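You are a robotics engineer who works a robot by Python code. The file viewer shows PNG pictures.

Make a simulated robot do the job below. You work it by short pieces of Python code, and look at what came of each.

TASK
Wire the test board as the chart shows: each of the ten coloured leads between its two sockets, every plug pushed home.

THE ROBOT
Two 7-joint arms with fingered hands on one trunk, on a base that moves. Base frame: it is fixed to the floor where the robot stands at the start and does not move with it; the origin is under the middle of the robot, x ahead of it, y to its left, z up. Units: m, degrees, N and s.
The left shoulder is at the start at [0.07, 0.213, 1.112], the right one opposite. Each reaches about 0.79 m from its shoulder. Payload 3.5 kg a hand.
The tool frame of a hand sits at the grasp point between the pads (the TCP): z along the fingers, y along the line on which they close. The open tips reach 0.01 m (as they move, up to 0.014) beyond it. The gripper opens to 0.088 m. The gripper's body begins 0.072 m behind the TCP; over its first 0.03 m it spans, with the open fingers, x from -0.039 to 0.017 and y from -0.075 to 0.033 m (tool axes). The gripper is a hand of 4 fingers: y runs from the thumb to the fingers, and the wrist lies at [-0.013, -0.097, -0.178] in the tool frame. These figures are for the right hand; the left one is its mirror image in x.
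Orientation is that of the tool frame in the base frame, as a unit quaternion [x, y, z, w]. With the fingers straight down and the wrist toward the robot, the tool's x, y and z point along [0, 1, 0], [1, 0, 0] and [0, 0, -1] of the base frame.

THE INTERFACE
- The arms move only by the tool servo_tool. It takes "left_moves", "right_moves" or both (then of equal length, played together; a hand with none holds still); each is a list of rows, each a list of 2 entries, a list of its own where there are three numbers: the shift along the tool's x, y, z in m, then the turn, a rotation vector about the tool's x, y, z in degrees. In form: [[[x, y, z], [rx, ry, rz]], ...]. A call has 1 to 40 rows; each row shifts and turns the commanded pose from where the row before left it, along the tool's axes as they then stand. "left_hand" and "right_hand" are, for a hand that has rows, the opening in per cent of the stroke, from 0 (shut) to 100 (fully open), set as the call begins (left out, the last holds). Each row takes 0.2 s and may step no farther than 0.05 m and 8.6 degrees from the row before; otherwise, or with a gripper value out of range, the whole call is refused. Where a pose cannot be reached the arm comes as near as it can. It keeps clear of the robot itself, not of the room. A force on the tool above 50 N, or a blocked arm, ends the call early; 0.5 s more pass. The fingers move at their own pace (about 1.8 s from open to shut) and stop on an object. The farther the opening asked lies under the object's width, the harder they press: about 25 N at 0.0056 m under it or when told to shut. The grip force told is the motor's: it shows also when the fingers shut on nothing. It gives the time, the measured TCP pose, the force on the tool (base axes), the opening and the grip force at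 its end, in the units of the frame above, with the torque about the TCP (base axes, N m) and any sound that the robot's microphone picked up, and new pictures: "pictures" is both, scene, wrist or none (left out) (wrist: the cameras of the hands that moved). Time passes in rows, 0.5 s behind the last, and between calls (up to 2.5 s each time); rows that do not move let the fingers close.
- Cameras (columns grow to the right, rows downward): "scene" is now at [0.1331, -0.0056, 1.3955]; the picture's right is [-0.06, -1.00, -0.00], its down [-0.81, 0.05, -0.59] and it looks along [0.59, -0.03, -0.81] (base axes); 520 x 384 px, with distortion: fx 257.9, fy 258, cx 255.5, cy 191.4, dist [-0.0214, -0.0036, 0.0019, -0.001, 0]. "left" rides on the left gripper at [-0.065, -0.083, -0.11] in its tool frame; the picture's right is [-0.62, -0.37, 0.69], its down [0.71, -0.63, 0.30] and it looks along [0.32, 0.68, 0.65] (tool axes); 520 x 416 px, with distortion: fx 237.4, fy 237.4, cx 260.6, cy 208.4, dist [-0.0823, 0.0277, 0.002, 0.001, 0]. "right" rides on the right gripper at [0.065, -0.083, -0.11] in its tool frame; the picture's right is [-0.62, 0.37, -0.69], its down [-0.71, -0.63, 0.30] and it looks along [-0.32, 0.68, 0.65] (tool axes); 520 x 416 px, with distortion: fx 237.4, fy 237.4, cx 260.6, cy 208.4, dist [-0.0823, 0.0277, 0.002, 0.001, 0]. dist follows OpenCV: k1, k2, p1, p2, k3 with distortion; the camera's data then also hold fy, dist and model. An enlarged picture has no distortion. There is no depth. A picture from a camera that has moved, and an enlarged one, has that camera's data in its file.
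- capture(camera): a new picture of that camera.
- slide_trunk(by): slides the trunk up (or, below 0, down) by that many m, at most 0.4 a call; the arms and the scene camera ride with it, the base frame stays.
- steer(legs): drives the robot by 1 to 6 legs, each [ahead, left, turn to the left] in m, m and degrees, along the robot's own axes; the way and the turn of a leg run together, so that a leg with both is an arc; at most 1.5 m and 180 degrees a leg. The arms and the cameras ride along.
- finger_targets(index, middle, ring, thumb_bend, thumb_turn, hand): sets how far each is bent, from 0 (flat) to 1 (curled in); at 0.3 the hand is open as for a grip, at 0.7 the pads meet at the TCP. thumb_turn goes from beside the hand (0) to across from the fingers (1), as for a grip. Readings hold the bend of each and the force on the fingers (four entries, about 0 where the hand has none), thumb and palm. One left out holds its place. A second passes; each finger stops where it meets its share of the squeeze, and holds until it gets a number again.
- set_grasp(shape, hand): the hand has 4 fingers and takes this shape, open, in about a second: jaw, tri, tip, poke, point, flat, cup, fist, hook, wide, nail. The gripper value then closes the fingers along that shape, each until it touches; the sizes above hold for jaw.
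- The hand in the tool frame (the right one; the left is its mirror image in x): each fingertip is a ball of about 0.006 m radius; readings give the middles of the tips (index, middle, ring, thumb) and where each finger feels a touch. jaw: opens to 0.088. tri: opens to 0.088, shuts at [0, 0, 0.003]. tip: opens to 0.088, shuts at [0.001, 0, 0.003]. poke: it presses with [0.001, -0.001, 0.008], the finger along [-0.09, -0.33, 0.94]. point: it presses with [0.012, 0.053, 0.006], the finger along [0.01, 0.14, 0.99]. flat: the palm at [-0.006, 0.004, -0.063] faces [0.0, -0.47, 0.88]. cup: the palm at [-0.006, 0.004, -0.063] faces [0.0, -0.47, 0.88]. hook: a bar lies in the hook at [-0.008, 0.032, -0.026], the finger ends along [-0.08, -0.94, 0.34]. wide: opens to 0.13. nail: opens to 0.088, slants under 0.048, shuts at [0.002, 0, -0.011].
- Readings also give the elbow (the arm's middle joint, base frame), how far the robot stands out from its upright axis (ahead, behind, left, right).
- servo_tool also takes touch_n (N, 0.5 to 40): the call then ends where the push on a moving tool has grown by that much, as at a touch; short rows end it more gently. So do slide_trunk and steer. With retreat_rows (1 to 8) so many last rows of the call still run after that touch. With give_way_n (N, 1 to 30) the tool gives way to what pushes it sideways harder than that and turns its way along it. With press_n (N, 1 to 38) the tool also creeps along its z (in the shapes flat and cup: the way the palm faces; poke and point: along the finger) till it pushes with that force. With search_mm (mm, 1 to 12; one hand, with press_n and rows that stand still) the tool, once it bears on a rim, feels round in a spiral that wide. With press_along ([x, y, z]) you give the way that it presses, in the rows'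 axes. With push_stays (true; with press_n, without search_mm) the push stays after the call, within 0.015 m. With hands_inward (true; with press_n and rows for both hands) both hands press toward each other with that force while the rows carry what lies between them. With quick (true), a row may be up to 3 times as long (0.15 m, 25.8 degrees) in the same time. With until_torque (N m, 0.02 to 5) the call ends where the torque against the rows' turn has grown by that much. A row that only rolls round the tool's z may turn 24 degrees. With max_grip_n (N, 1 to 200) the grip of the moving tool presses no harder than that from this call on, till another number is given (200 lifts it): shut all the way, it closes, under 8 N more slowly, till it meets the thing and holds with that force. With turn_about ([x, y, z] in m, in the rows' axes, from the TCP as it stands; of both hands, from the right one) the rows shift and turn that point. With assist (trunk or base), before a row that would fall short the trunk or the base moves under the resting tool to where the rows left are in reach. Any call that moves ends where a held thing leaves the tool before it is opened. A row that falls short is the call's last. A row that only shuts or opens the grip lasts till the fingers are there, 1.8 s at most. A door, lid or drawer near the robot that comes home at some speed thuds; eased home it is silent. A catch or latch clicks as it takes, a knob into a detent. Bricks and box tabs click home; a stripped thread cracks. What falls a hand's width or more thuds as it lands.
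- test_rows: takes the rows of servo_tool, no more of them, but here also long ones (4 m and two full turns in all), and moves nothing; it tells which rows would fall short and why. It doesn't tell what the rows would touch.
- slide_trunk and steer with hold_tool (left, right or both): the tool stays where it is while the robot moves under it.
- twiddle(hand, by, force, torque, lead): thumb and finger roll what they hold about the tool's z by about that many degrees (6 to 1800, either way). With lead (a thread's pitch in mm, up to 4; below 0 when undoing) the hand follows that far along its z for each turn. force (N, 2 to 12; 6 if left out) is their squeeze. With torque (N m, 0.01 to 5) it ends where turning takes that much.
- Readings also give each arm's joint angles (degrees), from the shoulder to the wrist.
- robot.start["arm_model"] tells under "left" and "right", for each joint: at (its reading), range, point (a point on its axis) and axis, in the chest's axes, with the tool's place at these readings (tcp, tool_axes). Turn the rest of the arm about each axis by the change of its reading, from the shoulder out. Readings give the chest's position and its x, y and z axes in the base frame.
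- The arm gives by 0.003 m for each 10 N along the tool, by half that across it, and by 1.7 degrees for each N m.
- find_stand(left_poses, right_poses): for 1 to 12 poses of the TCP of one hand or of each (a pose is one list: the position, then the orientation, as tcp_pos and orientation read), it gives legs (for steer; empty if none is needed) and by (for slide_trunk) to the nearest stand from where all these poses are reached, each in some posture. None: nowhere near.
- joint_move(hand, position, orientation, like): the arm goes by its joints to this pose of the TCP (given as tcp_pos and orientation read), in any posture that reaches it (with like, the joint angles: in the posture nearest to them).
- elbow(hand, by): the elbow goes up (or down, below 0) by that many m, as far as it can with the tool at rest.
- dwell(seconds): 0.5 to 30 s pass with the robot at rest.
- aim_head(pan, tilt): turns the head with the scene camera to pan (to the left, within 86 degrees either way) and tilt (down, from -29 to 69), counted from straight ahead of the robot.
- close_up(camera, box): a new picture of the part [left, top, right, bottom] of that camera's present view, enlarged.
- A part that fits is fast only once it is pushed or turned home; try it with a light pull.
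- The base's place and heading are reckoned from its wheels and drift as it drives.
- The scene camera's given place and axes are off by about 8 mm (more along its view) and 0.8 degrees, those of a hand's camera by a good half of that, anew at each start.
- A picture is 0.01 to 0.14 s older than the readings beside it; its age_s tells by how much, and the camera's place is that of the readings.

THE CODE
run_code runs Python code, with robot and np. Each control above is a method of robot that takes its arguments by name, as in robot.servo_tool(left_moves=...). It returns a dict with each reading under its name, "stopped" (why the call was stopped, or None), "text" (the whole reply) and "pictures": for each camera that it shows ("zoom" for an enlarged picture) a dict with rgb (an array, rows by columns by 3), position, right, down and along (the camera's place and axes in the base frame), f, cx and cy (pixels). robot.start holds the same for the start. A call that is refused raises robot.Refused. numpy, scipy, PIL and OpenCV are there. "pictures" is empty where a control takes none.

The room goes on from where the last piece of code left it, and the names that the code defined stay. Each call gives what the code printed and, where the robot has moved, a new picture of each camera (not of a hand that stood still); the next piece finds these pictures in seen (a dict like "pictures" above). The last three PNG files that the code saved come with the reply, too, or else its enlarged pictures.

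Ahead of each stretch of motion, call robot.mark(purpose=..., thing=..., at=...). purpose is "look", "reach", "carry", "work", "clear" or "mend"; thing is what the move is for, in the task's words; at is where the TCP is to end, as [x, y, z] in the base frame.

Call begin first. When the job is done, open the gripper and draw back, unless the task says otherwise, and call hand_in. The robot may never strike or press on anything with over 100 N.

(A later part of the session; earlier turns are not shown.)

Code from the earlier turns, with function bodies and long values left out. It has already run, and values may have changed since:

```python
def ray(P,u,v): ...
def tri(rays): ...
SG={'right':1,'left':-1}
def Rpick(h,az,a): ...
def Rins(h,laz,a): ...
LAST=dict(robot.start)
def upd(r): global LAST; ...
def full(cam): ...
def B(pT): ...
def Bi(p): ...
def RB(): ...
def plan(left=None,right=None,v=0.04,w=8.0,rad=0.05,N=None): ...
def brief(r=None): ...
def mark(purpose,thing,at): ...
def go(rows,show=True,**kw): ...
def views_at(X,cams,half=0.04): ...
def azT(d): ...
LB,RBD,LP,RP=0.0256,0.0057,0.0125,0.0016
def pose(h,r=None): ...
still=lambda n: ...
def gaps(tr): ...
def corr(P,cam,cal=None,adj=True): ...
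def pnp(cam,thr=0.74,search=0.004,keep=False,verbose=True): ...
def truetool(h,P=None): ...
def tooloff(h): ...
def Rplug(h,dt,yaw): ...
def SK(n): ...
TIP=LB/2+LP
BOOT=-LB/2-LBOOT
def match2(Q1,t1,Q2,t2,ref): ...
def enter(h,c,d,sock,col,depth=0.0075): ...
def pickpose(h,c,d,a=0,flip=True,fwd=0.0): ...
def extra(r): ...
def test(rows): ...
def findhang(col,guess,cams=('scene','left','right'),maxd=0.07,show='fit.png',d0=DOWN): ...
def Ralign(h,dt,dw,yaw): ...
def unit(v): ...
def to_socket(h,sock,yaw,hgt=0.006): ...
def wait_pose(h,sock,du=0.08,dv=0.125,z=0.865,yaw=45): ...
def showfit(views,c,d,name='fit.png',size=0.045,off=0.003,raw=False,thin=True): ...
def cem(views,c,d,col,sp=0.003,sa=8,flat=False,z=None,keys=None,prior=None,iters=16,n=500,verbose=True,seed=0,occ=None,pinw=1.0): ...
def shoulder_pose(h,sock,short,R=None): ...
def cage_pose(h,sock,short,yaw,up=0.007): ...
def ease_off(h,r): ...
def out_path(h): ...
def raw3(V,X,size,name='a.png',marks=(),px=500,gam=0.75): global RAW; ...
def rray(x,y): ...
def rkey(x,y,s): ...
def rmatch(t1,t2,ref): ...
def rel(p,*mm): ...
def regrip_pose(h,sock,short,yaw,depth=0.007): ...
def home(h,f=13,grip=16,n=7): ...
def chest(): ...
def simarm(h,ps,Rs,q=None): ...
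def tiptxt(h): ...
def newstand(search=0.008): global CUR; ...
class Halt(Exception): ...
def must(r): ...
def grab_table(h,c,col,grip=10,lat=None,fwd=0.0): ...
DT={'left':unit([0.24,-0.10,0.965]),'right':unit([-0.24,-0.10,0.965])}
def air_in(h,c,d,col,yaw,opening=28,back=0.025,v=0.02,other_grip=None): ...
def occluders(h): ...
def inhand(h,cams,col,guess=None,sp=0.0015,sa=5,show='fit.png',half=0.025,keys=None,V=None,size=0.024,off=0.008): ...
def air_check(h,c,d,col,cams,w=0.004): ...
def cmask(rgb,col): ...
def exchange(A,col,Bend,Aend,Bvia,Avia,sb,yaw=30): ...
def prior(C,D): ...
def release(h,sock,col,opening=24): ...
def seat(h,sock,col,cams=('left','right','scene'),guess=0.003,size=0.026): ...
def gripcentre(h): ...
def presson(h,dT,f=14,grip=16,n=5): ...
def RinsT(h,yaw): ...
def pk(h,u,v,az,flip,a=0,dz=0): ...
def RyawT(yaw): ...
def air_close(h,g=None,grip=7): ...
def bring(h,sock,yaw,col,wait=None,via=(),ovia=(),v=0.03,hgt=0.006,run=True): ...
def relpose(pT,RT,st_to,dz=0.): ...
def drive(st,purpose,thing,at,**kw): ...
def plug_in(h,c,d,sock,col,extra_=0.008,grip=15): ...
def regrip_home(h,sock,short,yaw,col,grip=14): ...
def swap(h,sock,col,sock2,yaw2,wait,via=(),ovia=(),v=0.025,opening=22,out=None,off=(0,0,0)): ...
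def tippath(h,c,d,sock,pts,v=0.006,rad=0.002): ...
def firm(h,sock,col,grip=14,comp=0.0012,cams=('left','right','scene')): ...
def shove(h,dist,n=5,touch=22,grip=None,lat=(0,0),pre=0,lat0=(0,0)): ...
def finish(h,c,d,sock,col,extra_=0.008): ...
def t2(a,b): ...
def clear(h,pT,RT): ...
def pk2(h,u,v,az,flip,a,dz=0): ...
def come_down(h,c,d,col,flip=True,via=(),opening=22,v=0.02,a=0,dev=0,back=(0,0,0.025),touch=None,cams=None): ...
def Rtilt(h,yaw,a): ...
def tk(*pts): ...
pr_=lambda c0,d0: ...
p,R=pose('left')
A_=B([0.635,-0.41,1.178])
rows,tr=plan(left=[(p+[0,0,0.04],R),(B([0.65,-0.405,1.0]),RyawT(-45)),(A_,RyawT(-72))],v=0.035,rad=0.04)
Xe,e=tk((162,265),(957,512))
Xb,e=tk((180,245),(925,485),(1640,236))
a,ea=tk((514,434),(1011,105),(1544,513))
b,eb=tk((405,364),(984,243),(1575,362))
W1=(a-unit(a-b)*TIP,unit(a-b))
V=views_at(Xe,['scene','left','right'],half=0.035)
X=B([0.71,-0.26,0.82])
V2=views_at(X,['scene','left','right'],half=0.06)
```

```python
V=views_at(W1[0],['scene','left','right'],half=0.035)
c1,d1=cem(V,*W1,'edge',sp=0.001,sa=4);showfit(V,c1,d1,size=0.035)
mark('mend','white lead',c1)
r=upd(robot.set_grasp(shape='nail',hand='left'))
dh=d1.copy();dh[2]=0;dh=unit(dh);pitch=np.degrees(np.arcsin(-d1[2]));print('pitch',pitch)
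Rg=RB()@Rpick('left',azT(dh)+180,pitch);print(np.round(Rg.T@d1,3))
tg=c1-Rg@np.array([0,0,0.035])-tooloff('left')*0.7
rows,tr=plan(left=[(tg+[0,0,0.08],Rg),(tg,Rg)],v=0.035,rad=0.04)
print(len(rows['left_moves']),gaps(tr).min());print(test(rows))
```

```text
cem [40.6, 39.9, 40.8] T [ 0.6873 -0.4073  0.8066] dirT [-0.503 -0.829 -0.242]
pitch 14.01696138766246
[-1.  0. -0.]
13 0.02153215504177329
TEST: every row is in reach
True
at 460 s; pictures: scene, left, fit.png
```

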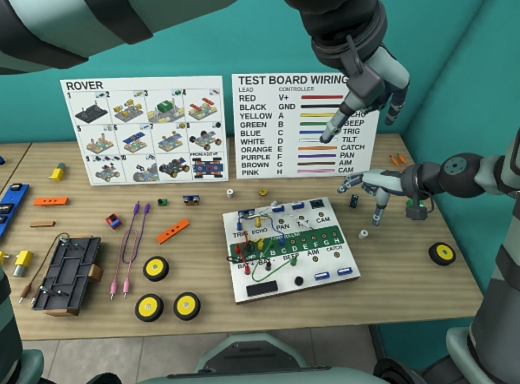

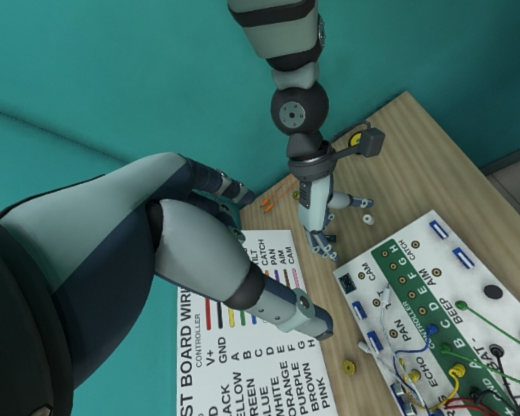

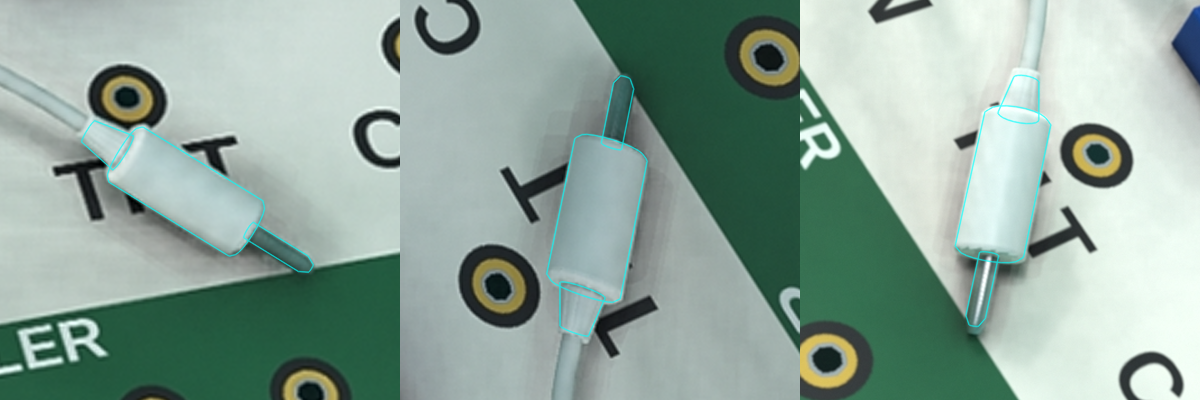

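```python
sbR=(B([0.675,-0.54,0.92]),pose('right')[1])
rows,tr=plan(left=[(tg+[0,0,0.08],Rg),(tg,Rg)],right=[sbR],v=0.035,rad=0.04)
print(gaps(tr).min());assert test(rows) and gaps(tr).min()>0.03
must(go(rows,left_hand=25,right_hand=35));print(LAST['left_fingertips'],LAST['left_bend'],LAST['stands out'])
for cam in('left','right'): pnp(cam,verbose=False)
p,R=truetool('left')
V=views_at(p+R@np.array([0,0,0.012]),['left','right'],half=0.05)
raw3(V,p+R@np.array([0,0,0.012]),0.045,'a.png',px=700,marks=[p,p+R@np.array([0,0,0.01])])
print('in tool',np.round(R.T@(c1-p)*1000,1),np.round(R.T@d1,2))
```

```text
0.055734936940805654
TEST: every row is in reach
left T [ 0.6826 -0.4157  0.8412] F [0.4, 0.2, 1.2] w 0.0223 gf 0.0 q [107.1, -22.7, 69.3, 85.6, 67.7, 21.5, -16.3] elb [ 0.57 -0.18  1.17]
right T [ 0.6747 -0.5411  0.92  ] F [0.4, -0.2, -1.2] w 0.0307 gf 0.0 q [141.5, 9.9, -42.3, 117.4, -60.2, -12.8, -42.7] elb [ 0.51 -0.53  1.32]
[[-0.0016, 0.0166, -0.0107], [0.0084, -0.0033, -0.0406], [0.0206, -0.0062, -0.0459], [-0.0017, -0.0175, -0.0109]] [0.71, 0.93, 0.95, 0.5, 1.0] [0.482, 0.265, 0.28, 0.47]
in tool [-0.4  0.2 35.4] [-1.  0.  0.]
at 466 s; pictures: scene, right, left, a.png
```

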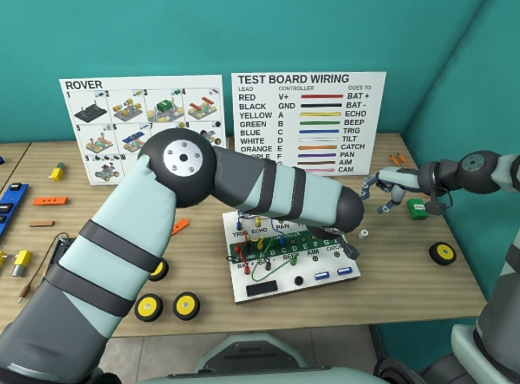

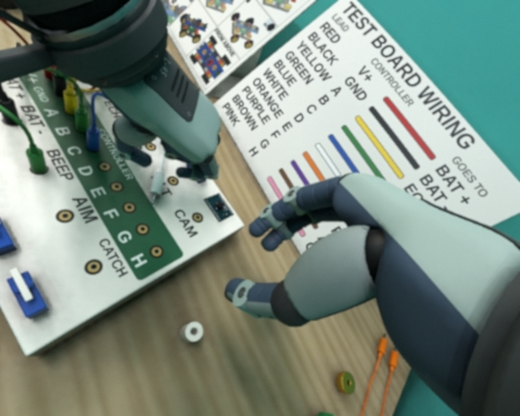

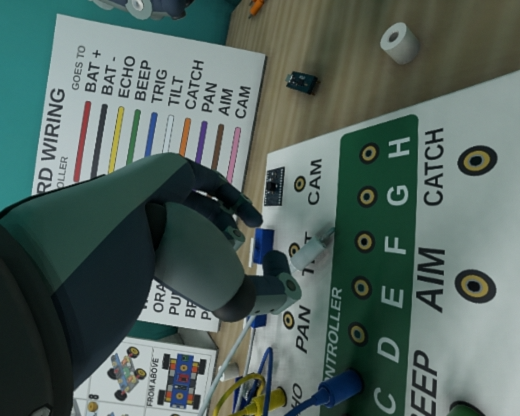

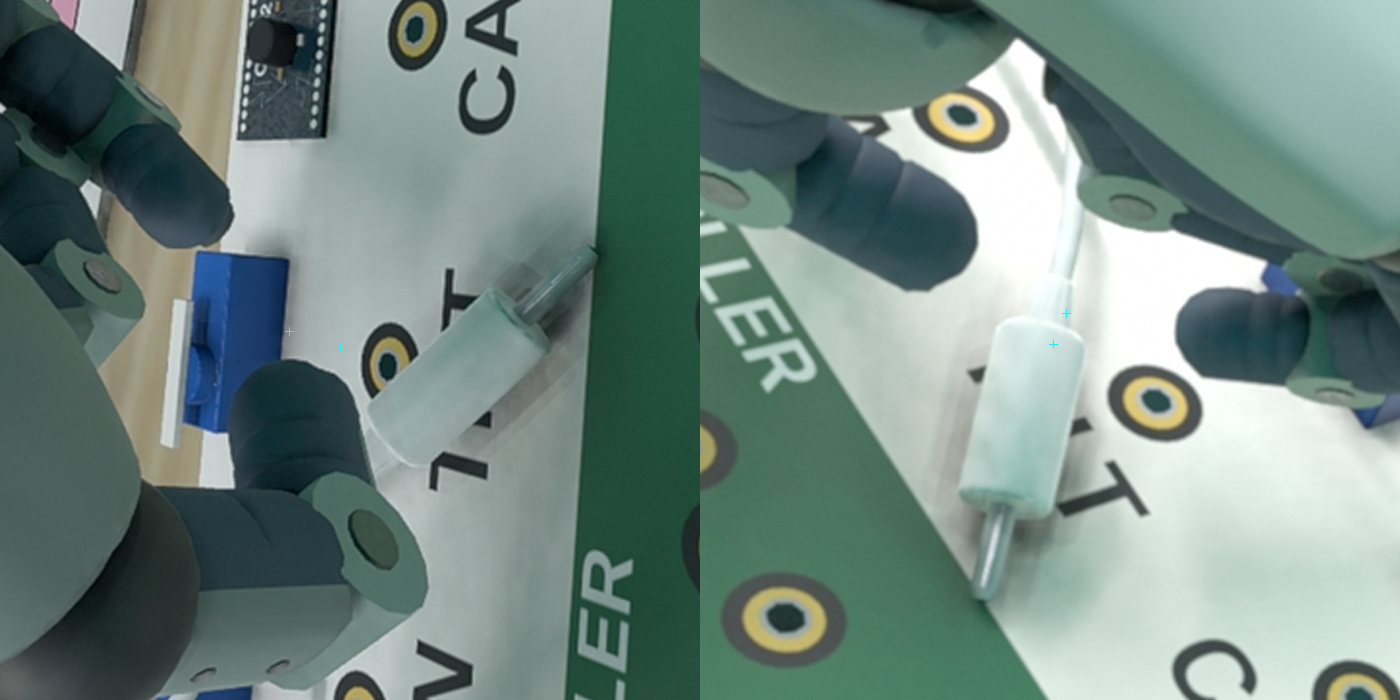

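```python
r=upd(robot.set_grasp(shape='tip',hand='left'))
p,R=truetool('left');e=R.T@(c1-d1*0.001-p)-np.array([0,-0.0004,0.0012]);print(np.round(e*1000,1))
rows={'left_moves':still(3)+[[[float(x) for x in e*k],[0,0,0]] for k in(0.1,0.2,0.25,0.2,0.15,0.1)]}
r=must(go(rows,show=False,left_hand=22,touch_n=4));print(r['left_contact_force'],r['left_finger forces'])
for cam in('left','right'): pnp(cam,verbose=False)
V=views_at(c1,['left','right'],half=0.04)
c1,d1=cem(V,c1,d1,'edge',sp=0.0008,sa=2,occ=occluders('left'),prior=pr_(c1,d1));showfit(V,c1,d1,size=0.035)
for nm,(p,R) in(('true',truetool('left')),('pose',pose('left'))): print(nm,'in tool',np.round(R.T@(c1-p)*1000,1),np.round(R.T@d1,2),tiptxt('left'))
```

```text
[ 2.   0.3 35.3]
[-0.8, -0.2, 0.3] [0.0, 0.1, 0.0, 0.0, 0.1, 0.0]
cem [39.6, 41.3] T [ 0.6872 -0.4074  0.8061] dirT [-0.48  -0.834 -0.273]
true in tool [-3.1 -0.1  0.3] [-1.    0.03  0.03] [[-0.2, 16.0, 2.3], [-0.3, -17.0, 3.2]]
pose in tool [-1.6 -0.5  1. ] [-1.    0.03  0.03] [[-0.2, 16.0, 2.3], [-0.3, -17.0, 3.2]]
at 471 s; pictures: scene, left, fit.png
```

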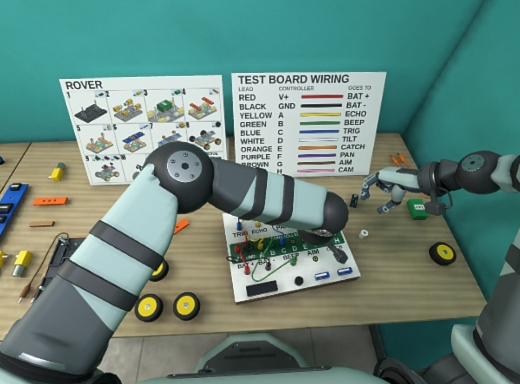

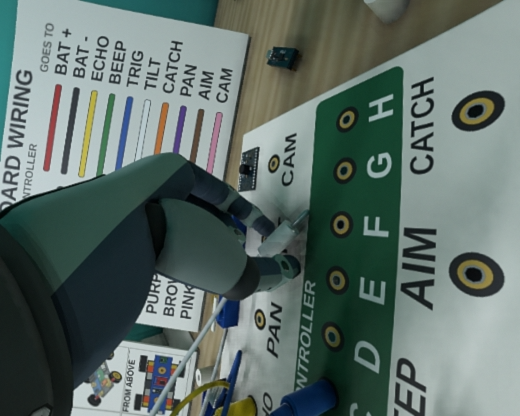

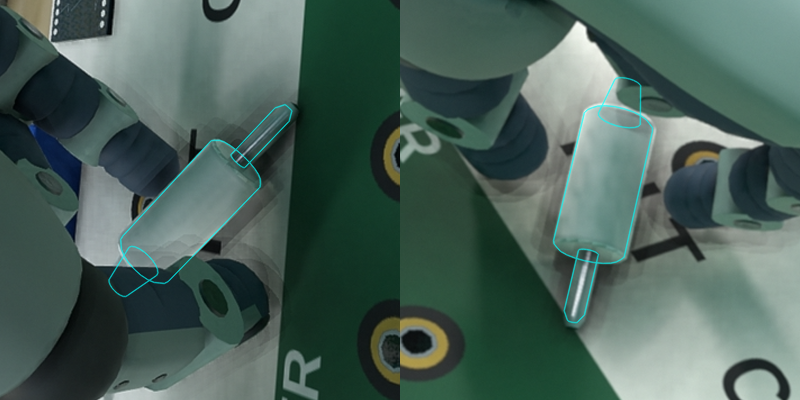

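```python
r=go({'left_moves':[[[-0.0015,0,-0.0007],[0,0,0]]]},show=False)
r=go({'left_moves':still(1)},show=False,max_grip_n=7,left_hand=0)
print(r['left_contact_force'],r['left_finger forces'],tiptxt('left'),r['left_touch'])
for cam in('left','right'): pnp(cam,verbose=False)
V=views_at(c1,['left','right'],half=0.04)
c1,d1=cem(V,c1,d1,'edge',sp=0.0012,sa=3,occ=occluders('left'));showfit(V,c1,d1,size=0.035)
for nm,(p,R) in(('true',truetool('left')),('pose',pose('left'))): print(nm,'in tool',np.round(R.T@(c1-p)*1000,1),np.round(R.T@d1,2),tiptxt('left'))
```

```text
[-0.2, 0.7, -0.3] [5.9, 0.0, 0.1, 0.0, 6.0, 0.1] [[-0.7, 10.2, 3.6], [0.6, -9.9, 1.6]] [[-0.0009, 0.0064, 0.0027], None, None, [0.0002, -0.0062, 0.0024]]
cem [32.7, 38.0] T [ 0.6872 -0.4082  0.807 ] dirT [-0.458 -0.809 -0.37 ]
true in tool [-2.2 -0.   0.7] [-0.99  0.03  0.14] [[-0.7, 10.2, 3.6], [0.6, -9.9, 1.6]]
pose in tool [-0.4 -0.1  1.2] [-0.99  0.03  0.14] [[-0.7, 10.2, 3.6], [0.6, -9.9, 1.6]]
at 473 s; pictures: scene, left, fit.png
```

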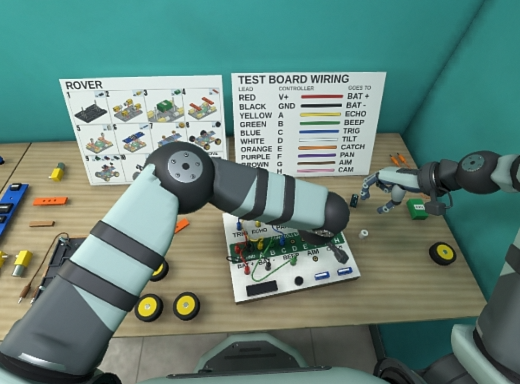

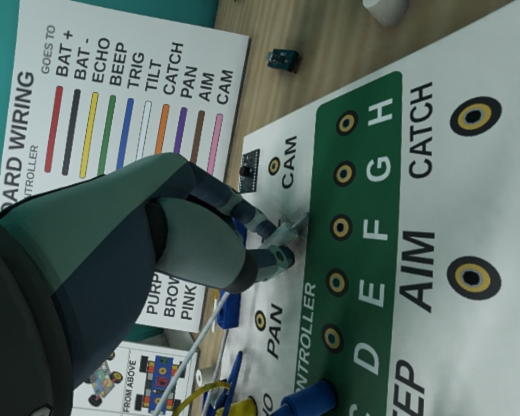

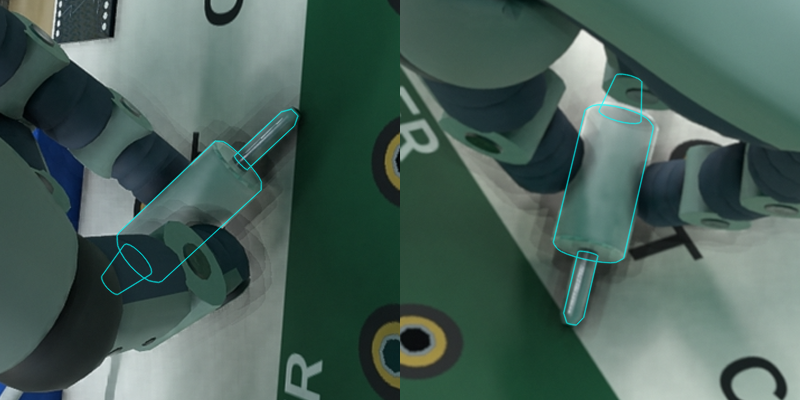

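```python
p,R=pose('left')
A_=B([0.655,-0.43,1.18])
rows,tr=plan(left=[(p+[0,0,0.04],R),(B([0.735,-0.385,0.95]),RyawT(-38)),(B([0.735,-0.385,1.14]),RyawT(-50)),(A_,RyawT(-62))],v=0.035,rad=0.05)
print(len(rows['left_moves']),gaps(tr).min());assert test(rows) and gaps(tr).min()>0.02
mark('carry','white lead',A_)
must(go(rows));print(tiptxt('left'),LAST['left_finger forces'],LAST['left_touch'])
```

```text
16 0.0764380302137068
TEST: every row is in reach
left T [ 0.6551 -0.431   1.1799] F [0.2, 0.1, -0.6] w 0.0104 gf 7.0 q [136.0, -6.4, 96.6, 66.8, 69.1, -28.2, -58.8] elb [ 0.52 -0.1   1.32]
right T [ 0.6748 -0.5409  0.92  ] F [0.0, 1.0, 0.1] w 0.0307 gf 0.1 q [141.1, 10.1, -42.2, 117.3, -60.1, -12.6, -42.9] elb [ 0.52 -0.54  1.31]
[[-0.7, 10.2, 3.6], [0.6, -9.9, 1.6]] [5.9, 0.1, 0.1, 0.0, 5.8, 0.0] [[-0.0011, 0.0061, 0.0031], None, None, [0.0004, -0.0051, 0.0016]]
at 477 s; pictures: scene, left
```

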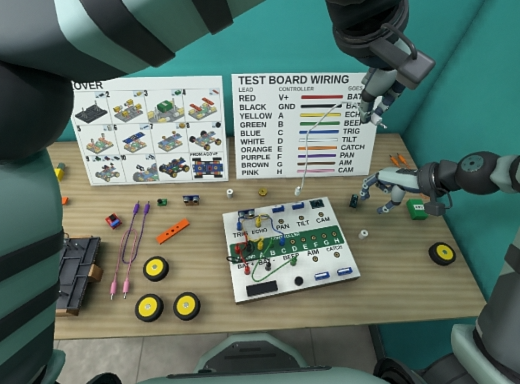

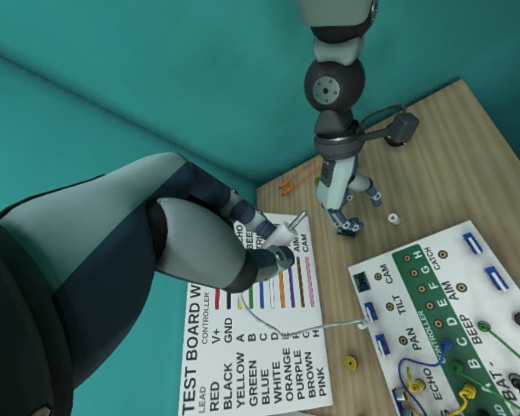

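```python
X=B([0.715,-0.385,0.90])
V=views_at(X,['scene','left','right'],half=0.05)
raw3(V,X,0.045,'a.png',px=480,gam=1.2)
```

```text
at 480 s; pictures: a.png
```

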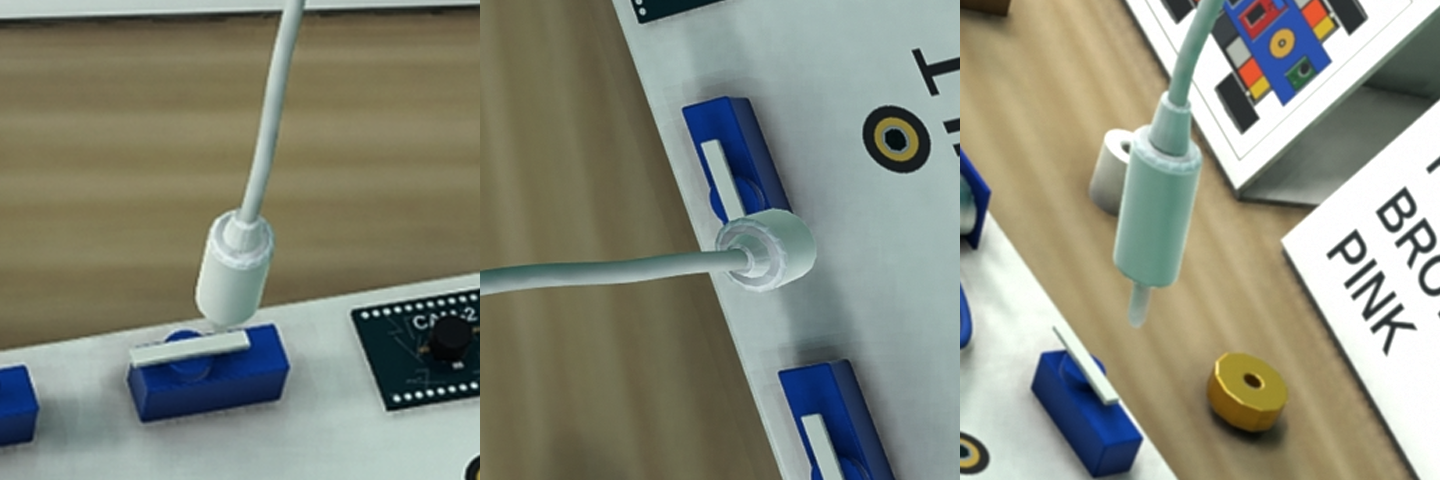

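```python
b,eb=tk((248,220),(745,260),(1178,103));a,ea=tk((222,333),(1136,325));print(Bi(a),ea,Bi(b),eb)
d=unit(a-b);c=b+d*(LB/2+BOOT)
for cam in('left','right'): pnp(cam,verbose=False)
V=views_at(c,['scene','left','right'],half=0.03)
c,d=cem(V,c,d,'edge',sp=0.002,sa=5);showfit(V,c,d,'b.png',size=0.03)
```

```text
[ 0.7091 -0.3842  0.8774] [0.3 0.3] [ 0.7029 -0.3814  0.9242] [0.6 0.9 0.7]
cem [31.9, 30.7, 35.6] T [ 0.7068 -0.3867  0.9298] dirT [-0.463  0.045 -0.885]
at 480 s; pictures: b.png
```

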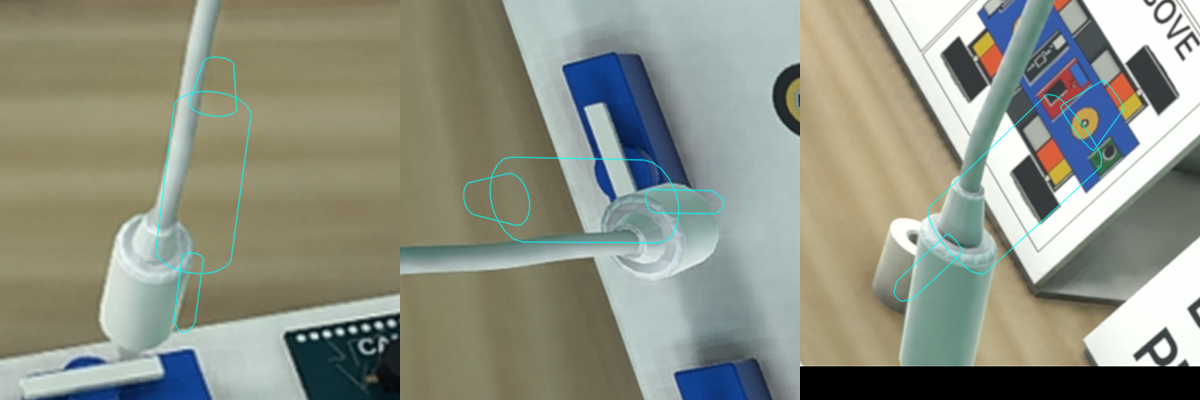

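```python
d=unit(a-b);c=a-d*(TIP+0.001)
V=views_at(c,['scene','left','right'],half=0.03)
c,d=cem(V,c,d,'edge',sp=0.0012,sa=4);showfit(V,c,d,'b.png',size=0.03)
assert abs(Bi(c)[2]-0.903)<0.005
Rg=air_in('right',c,d,'white',30)
c,d,g=air_check('right',c,d,'edge',['left','right'])
```

```text
cem [36.0, 31.5, 40.7] T [ 0.7063 -0.382   0.9037] dirT [ 0.083 -0.077 -0.994]
rows 12 gap 0.066
TEST: every row is in reach
cem [33.0, 32.1] T [ 0.7029 -0.3807  0.9038] dirT [ 0.078 -0.089 -0.993]
moved mm [-3.6  0.3  0.1] grip point in tool mm [ 2.3 -3.   3.8] d [-0.3136 -0.1092  0.9433] tips [[6.5, 18.1, 3.1], [-6.4, 19.0, 3.9], [-0.1, -19.6, 3.2]]
at 483 s; pictures: scene, right, b.png, fit.png
```

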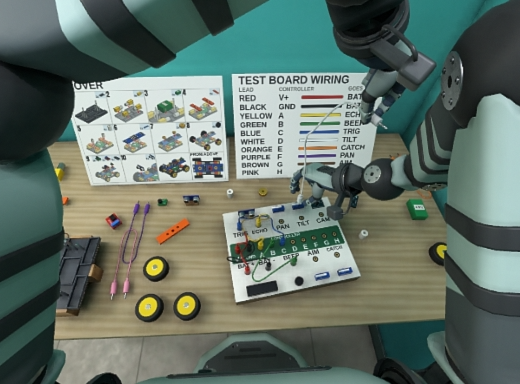

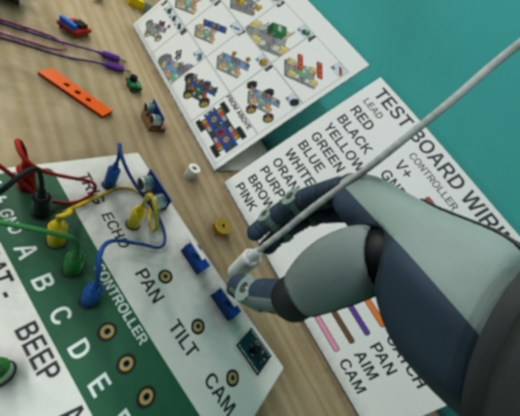

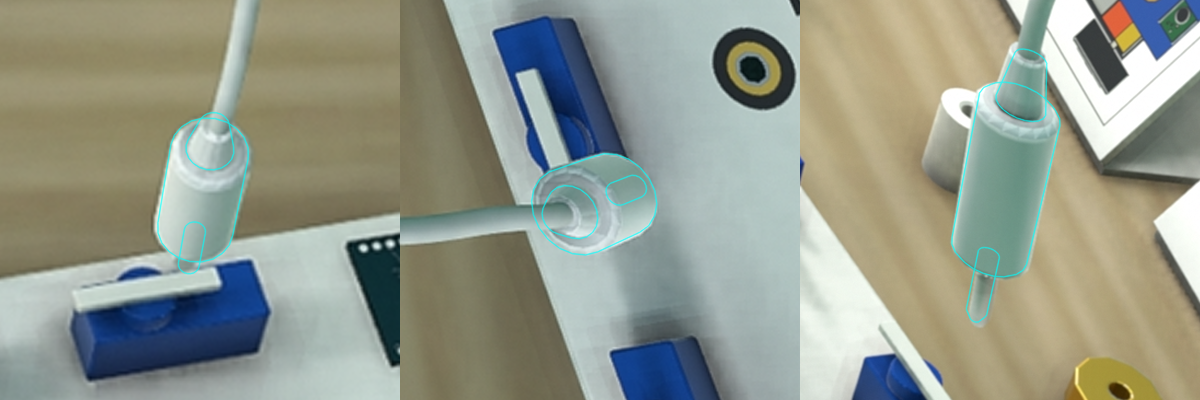

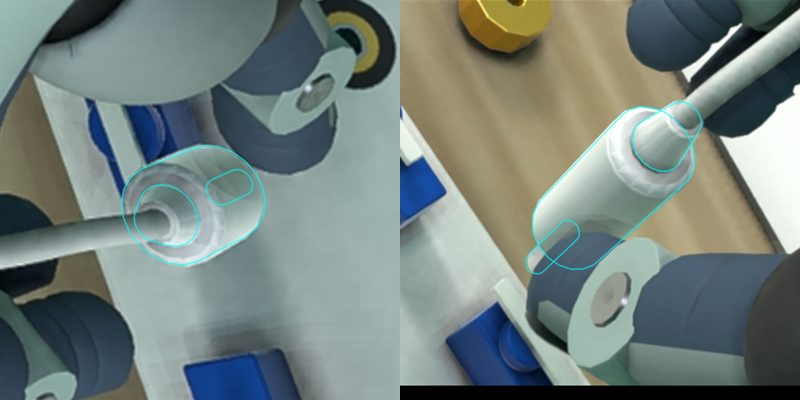

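```python
air_close('right',g,grip=7)
def exchange(A,col,Bend,Aend,Bvia,Avia,sb,yaw=30,Ra=None,Rb=None):
    Bh='left' if A=='right' else 'right';Ra=pose(A)[1] if Ra is None else Ra;Rb=pose(Bh)[1] if Rb is None else Rb
    rows,tr=plan(**{A:[(B(Avia),Ra),(B(Aend),Ra)],Bh:[(B(Bvia),Rb),(B(Bend),Rb)]},v=0.03)
    D=[float(np.linalg.norm(a-b)) for a,b in zip(tr['left'][0],tr['right'][0])];print('gap',round(gaps(tr).min(),3),'dist',np.round(D,2));assert test(rows) and gaps(tr).min()>0.02
    mark('carry',col+' lead',tr[Bh][0][-1])
    r=must(go(rows,show=False));print(Bh,tiptxt(Bh),r[Bh+'_finger_force'])
    s=-SG[A];R2=RB()@Rins(A,s*(90-yaw),76)
    rows,tr=plan(**{A:[(B(np.array(Aend)+[0.005,s*0.035,-0.005]),pose(A)[1]),(B(sb),R2)]},v=0.03)
    rows[A+'_moves']=still(2)+rows[A+'_moves'];assert test(rows)
    mark('reach',col+' lead',B(sb))
    r=must(go(rows,show=False,**{A+'_hand':45}))
    if LAST[A+'_shape']!='tri': upd(robot.set_grasp(shape='tri',hand=A))
    brief();print(Bh,tiptxt(Bh))
g_,rr=gripcentre('right');print(g_,rr);assert 0.008<rr<0.0115 and LAST['right_finger_force']>3
exchange('left','white',[0.705,-0.425,1.12],[0.65,-0.31,0.995],[0.725,-0.44,0.99],[0.645,-0.29,1.10],[0.705,-0.30,0.93],Ra=RyawT(-82),Rb=Rplug('right',DT['right'],30))
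```

```text
shut w 0.002 4.8 [3.2, 2.4, 0.1, 0.1, 5.1, 0.0] [[7.9, 10.2, 4.6], [-6.7, 6.7, 4.4], [-0.6, -9.2, 3.2]]
[0.0023 0.0011 0.0041] 0.010629976324809796
gap 0.06 dist [0.27 0.25 0.22 0.2  0.18 0.17 0.16 0.15 0.15 0.16 0.17 0.18]
TEST: every row is in reach
right [[7.9, 10.2, 4.6], [-7.7, 3.4, 3.2], [-0.7, -7.9, 2.0]] 6.8
TEST: every row is in reach
left T [ 0.7056 -0.299   0.9301] F [-0.3, 0.5, 0.0] w 0.0806 gf 0.1 q [99.3, 23.9, 90.5, 111.5, 60.9, 15.9, -29.4] elb [0.59 0.05 1.16]
right T [ 0.7049 -0.4254  1.1213] F [0.4, -0.1, 0.1] w 0.0029 gf 6.6 q [166.8, -3.1, -29.9, 110.9, -62.1, -24.8, -6.6] elb [ 0.41 -0.46  1.39]
right [[7.9, 10.2, 4.6], [-7.7, 3.4, 3.2], [-0.7, -7.9, 2.0]]
at 494 s; pictures: scene, right, left
```

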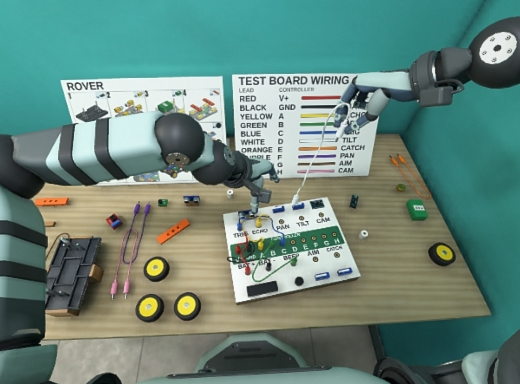

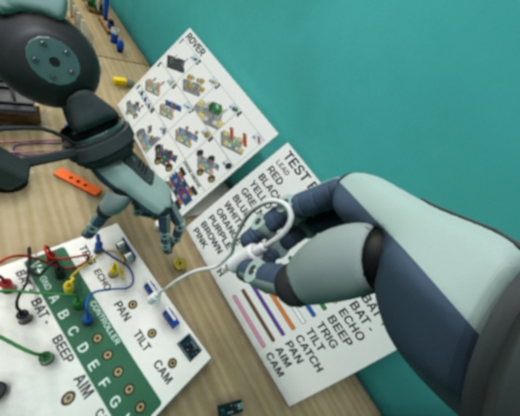

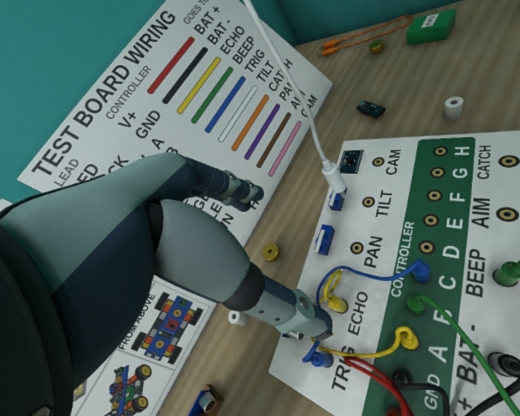

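```python
for cam in('left','right'): pnp(cam,verbose=False)
X,e=tri([ray(corr(full('scene'),'scene'),297,198),ray(corr(full('left'),'left'),333,177),ray(corr(full('right'),'right'),153,298)]);print(Bi(X),e)
V=views_at(X,['scene','left','right'],half=0.04)
raw3(V,X,0.035,'a.png',px=480,gam=1.2)
```

```text
[ 0.7089 -0.3729  0.896 ] [np.float64(0.0035194833999529795), np.float64(0.002623638761673258), np.float64(0.0016630559756767034)]
at 495 s; pictures: a.png
```

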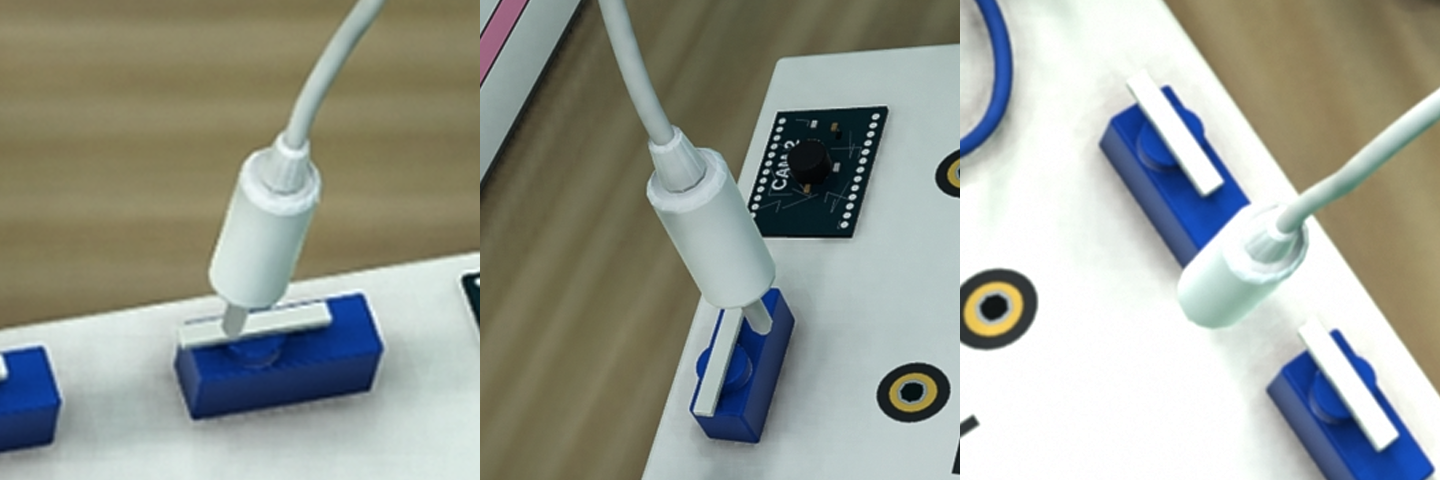

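```python
b,eb=tk((293,145),(665,137),(1282,225));a,ea=tk((230,333),(765,330));print(Bi(a),ea,Bi(b),eb)
d=unit(a-b);c=a-d*(TIP+0.0005)
c,d=cem(V,c,d,'edge',sp=0.001,sa=3);showfit(V,c,d,'b.png',size=0.03)
Rg=air_in('left',c,d,'white',-30)
c,d,g=air_check('left',c,d,'edge',['left','right'])
```

```text
[ 0.7134 -0.3767  0.8629] [0.1 0.1] [ 0.715  -0.3792  0.9112] [0.1 0.2 0.2]
cem [39.1, 39.8, 34.8] T [ 0.7143 -0.3779  0.8905] dirT [-0.099  0.078 -0.992]
rows 8 gap 0.095
TEST: every row is in reach
cem [35.4, 33.9] T [ 0.7163 -0.3815  0.8901] dirT [-0.095  0.061 -0.994]
moved mm [ 3.  -2.9 -0.4] grip point in tool mm [-1.6  3.8  3.5] d [ 0.2616 -0.0856  0.9614] tips [[-7.2, 18.0, 2.8], [7.1, 17.8, 2.2], [-0.1, -19.3, 1.6]]
at 497 s; pictures: scene, left, b.png, fit.png
```

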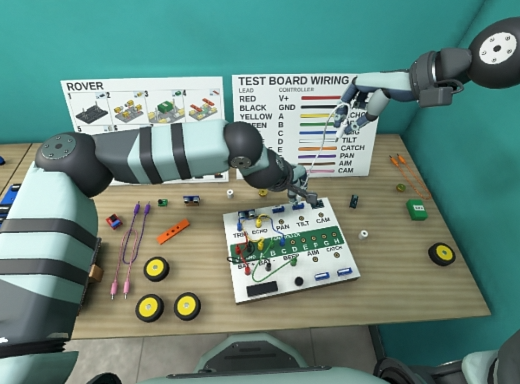

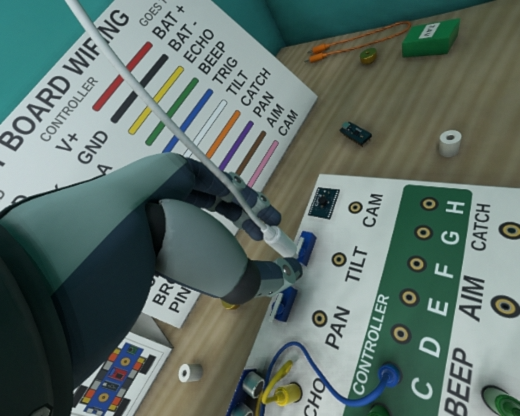

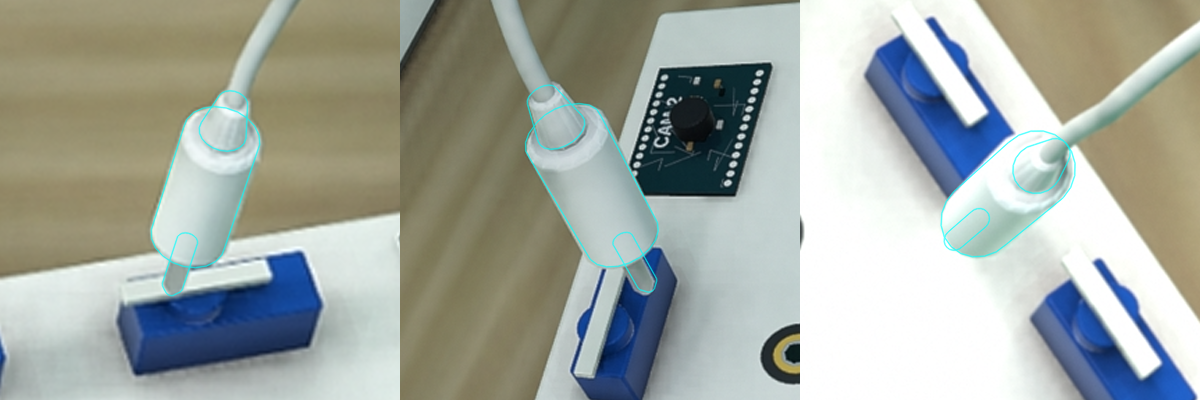

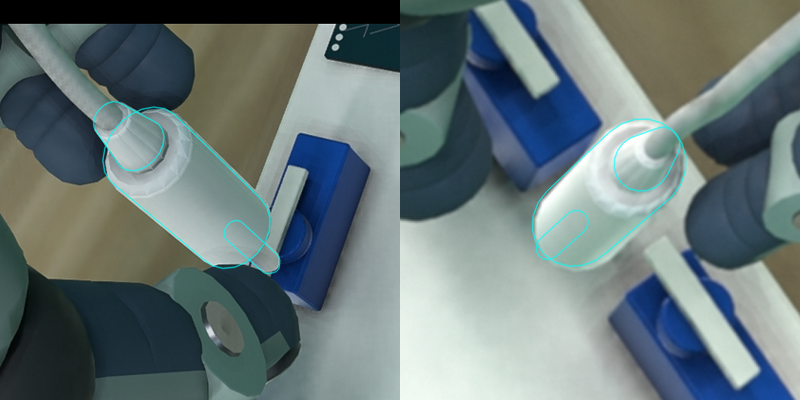

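```python
air_close('left',g,grip=7)
g_,rr=gripcentre('left');print(g_,rr);assert 0.008<rr<0.0118
bring('left','D',-20,'white',wait=wait_pose('right','D',du=0.065,dv=0.135,z=0.875),via=[[0.66,-0.378,0.895]],ovia=[[0.72,-0.51,1.03]])
```

```text
shut w 0.0053 4.5 [0.9, 1.1, 0.0, 0.1, 1.6, 0.0] [[-7.2, 6.2, 3.1], [7.2, 6.3, 4.3], [0.2, -13.2, 3.3]]
[ 0.0001 -0.0021  0.0036] 0.011001798458033053
13 gap 0.095 dist [0.23, 0.22, 0.21, 0.2, 0.2, 0.19, 0.19, 0.18, 0.17, 0.17, 0.16, 0.16, 0.16]
TEST: every row is in reach
left T [ 0.6456 -0.3695  0.8354] F [0.4, -0.1, -0.4] w 0.0062 gf 6.9 q [99.5, -4.2, 72.4, 112.5, 66.7, 41.6, 7.3] elb [ 0.61 -0.09  1.15]
right T [ 0.7109 -0.5045  0.8726] F [-1.0, 0.0, 0.1] w 0.0015 gf 6.7 q [130.0, 11.8, -32.7, 109.8, -61.7, -6.1, -55.5] elb [ 0.55 -0.54  1.27]
[[-8.7, 5.7, 2.8], [7.5, 7.1, 2.4], [-0.1, -11.0, 2.3]] [[8.3, 10.3, 4.1], [-8.7, 3.8, 2.3], [-1.1, -7.4, 1.8]]
at 503 s; pictures: scene, right, left
```

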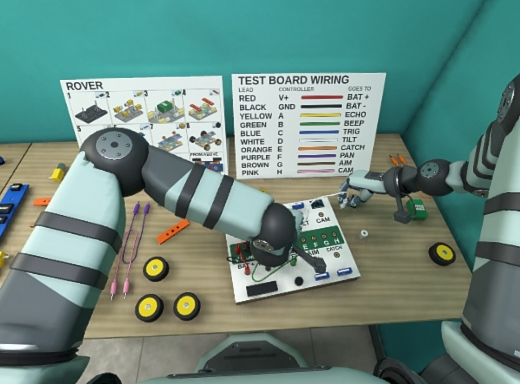

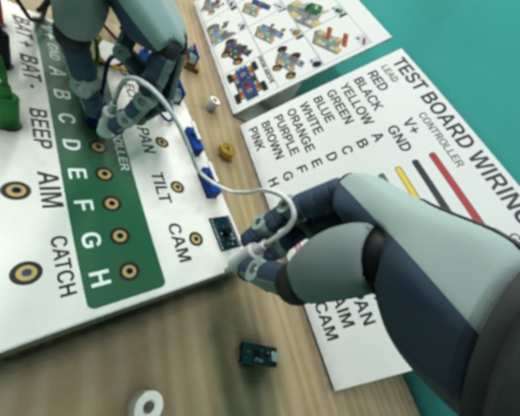

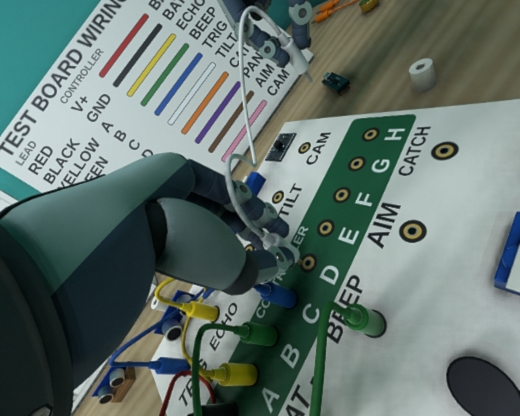

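```python
c,d,V=inhand('left',['right','left'],'edge')
print('tip',np.round((Bi(c+d*TIP)-Bi(SK('D')))*1000,1))
raw3(V,c+d*(TIP-0.004),0.014,'a.png',marks=[c+d*TIP,SK('D')],gam=0.7)
```

```text
cem [28.8, 24.3] T [ 0.6454 -0.3686  0.8255] dirT [-0.004  0.025 -1.   ]
left in hand c [ 0.001  -0.0011  0.0079] d [ 0.1588 -0.1114  0.981 ] tip [ 0.005  -0.0039  0.0327] depth from rear mm 7.8
tip [1.4 1.9 3.7]
at 503 s; pictures: fit.png, a.png
```

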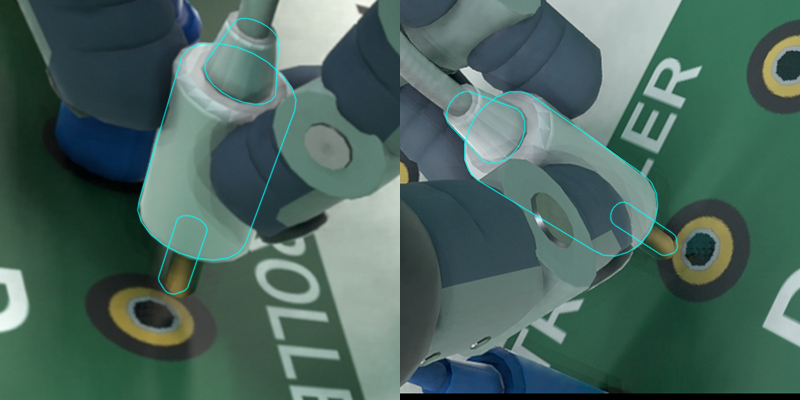

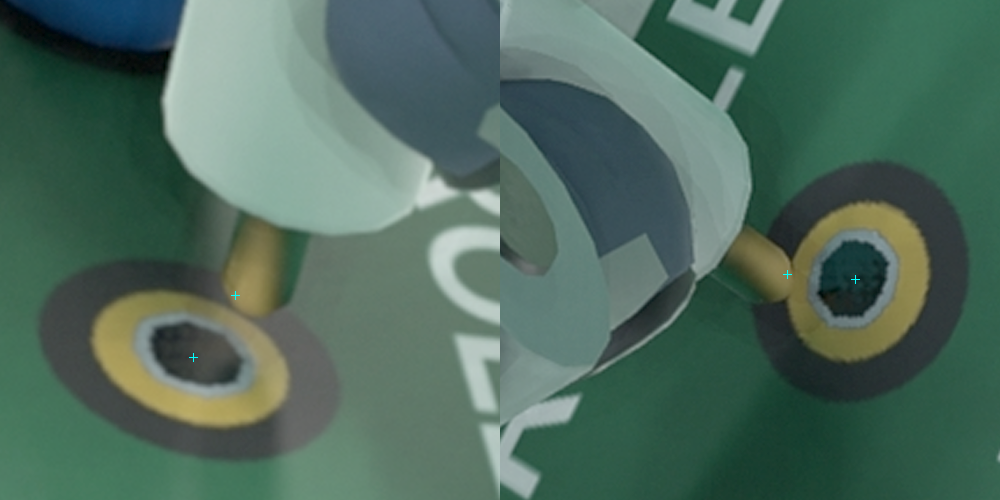

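```python
c,d,V=inhand('left',None,'edge',V=V,keys=[rkey(252,303,TIP),rkey(778,290,TIP)],sp=0.0008,sa=2,show=None)
sunk,pg=enter('left',c,d,'D','white')
if sunk>0.004: c,d=firm('left','D','edge',cams=('left','right'))
```

```text
cem [27.7, 26.2] T [ 0.6455 -0.3683  0.8245] dirT [ 0.03   0.041 -0.999]
left in hand c [ 0.0014 -0.0013  0.0088] d [ 0.1852 -0.085   0.979 ] tip [ 0.0061 -0.0034  0.0336] depth from rear mm 6.8
rows 6 tip depth mm 7.0 F [-0.1, 0.8, 2.6]
firm [[-8.7, 5.7, 2.8], [8.2, 5.9, 2.7], [0.3, -9.0, 1.5]] [7.2, 6.3, 0.0, 0.0, 12.0, 0.0] F [0.6 0.1 2.4]
cem [22.2, 27.2] T [ 0.6438 -0.3697  0.8167] dirT [ 0.003 -0.012 -1.   ]
short mm 7.3 lean deg 0.7
at 505 s; pictures: scene, left, fit.png
```

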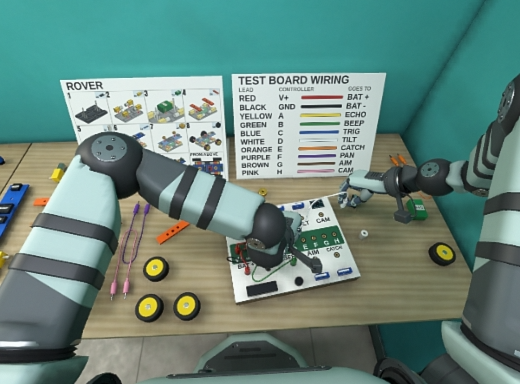

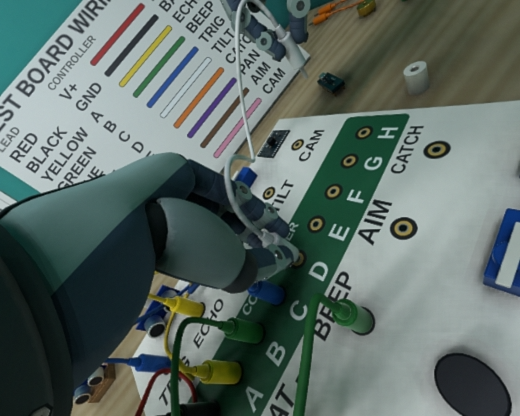

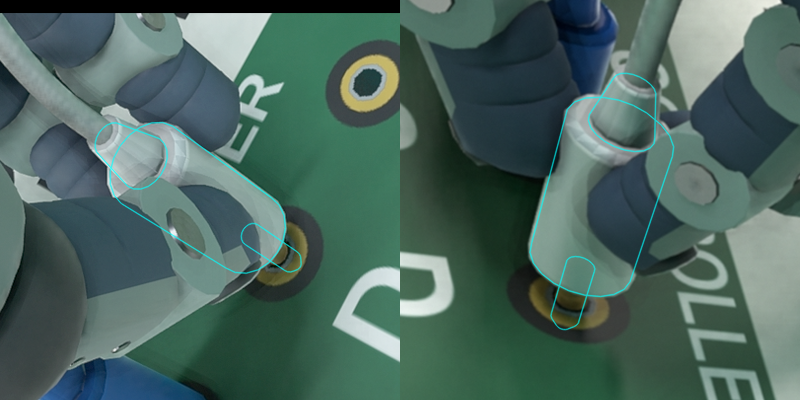

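```python
ci,di,Vi=inhand('right',['left','right'],'edge',sa=5,show='b.png')
ok=finish('left',c,d,'D','white')
if ok: swap('left','D','white','TILT',48,wait_pose('left','TILT',du=0.03,dv=0.135,z=0.905),opening=20)
```

```text
cem [30.5, 25.6] T [ 0.7131 -0.5001  0.8626] dirT [-0.05   0.03  -0.998]
right in hand c [-0.0001  0.0024  0.0092] d [-0.081  -0.1209  0.9894] tip [-0.0022 -0.0007  0.0342] depth from rear mm 6.5
>> heard: snap
moved [-1.2  0.7 -8.4] F [-2.   3.6 16.2] [[-7.0, 4.0, 3.6], [9.8, 6.8, 2.5], [-0.2, -7.0, 0.5]] [8.9, 11.8, 0.0, 0.0, 15.6, 0.1]
snap True
eased F [-0.7, -1.3, 1.1]
11 gap 0.09
TEST: every row is in reach
left T [ 0.7418 -0.267   0.9085] F [-0.2, 0.6, -0.4] w 0.0184 gf 0.0 q [103.6, 31.4, 74.9, 106.8, 38.1, 5.5, -55.0] elb [0.58 0.09 1.16]
right T [ 0.7092 -0.4052  0.8359] F [0.3, -0.3, 1.1] w 0.001 gf 7.1 q [126.1, 0.0, -20.8, 116.5, -55.4, 10.5, -55.3] elb [ 0.57 -0.48  1.26]
[[8.3, 10.3, 4.1], [-8.5, 2.8, 2.3], [-0.7, -6.4, 3.3]]
at 512 s; pictures: scene, right, left, b.png
```

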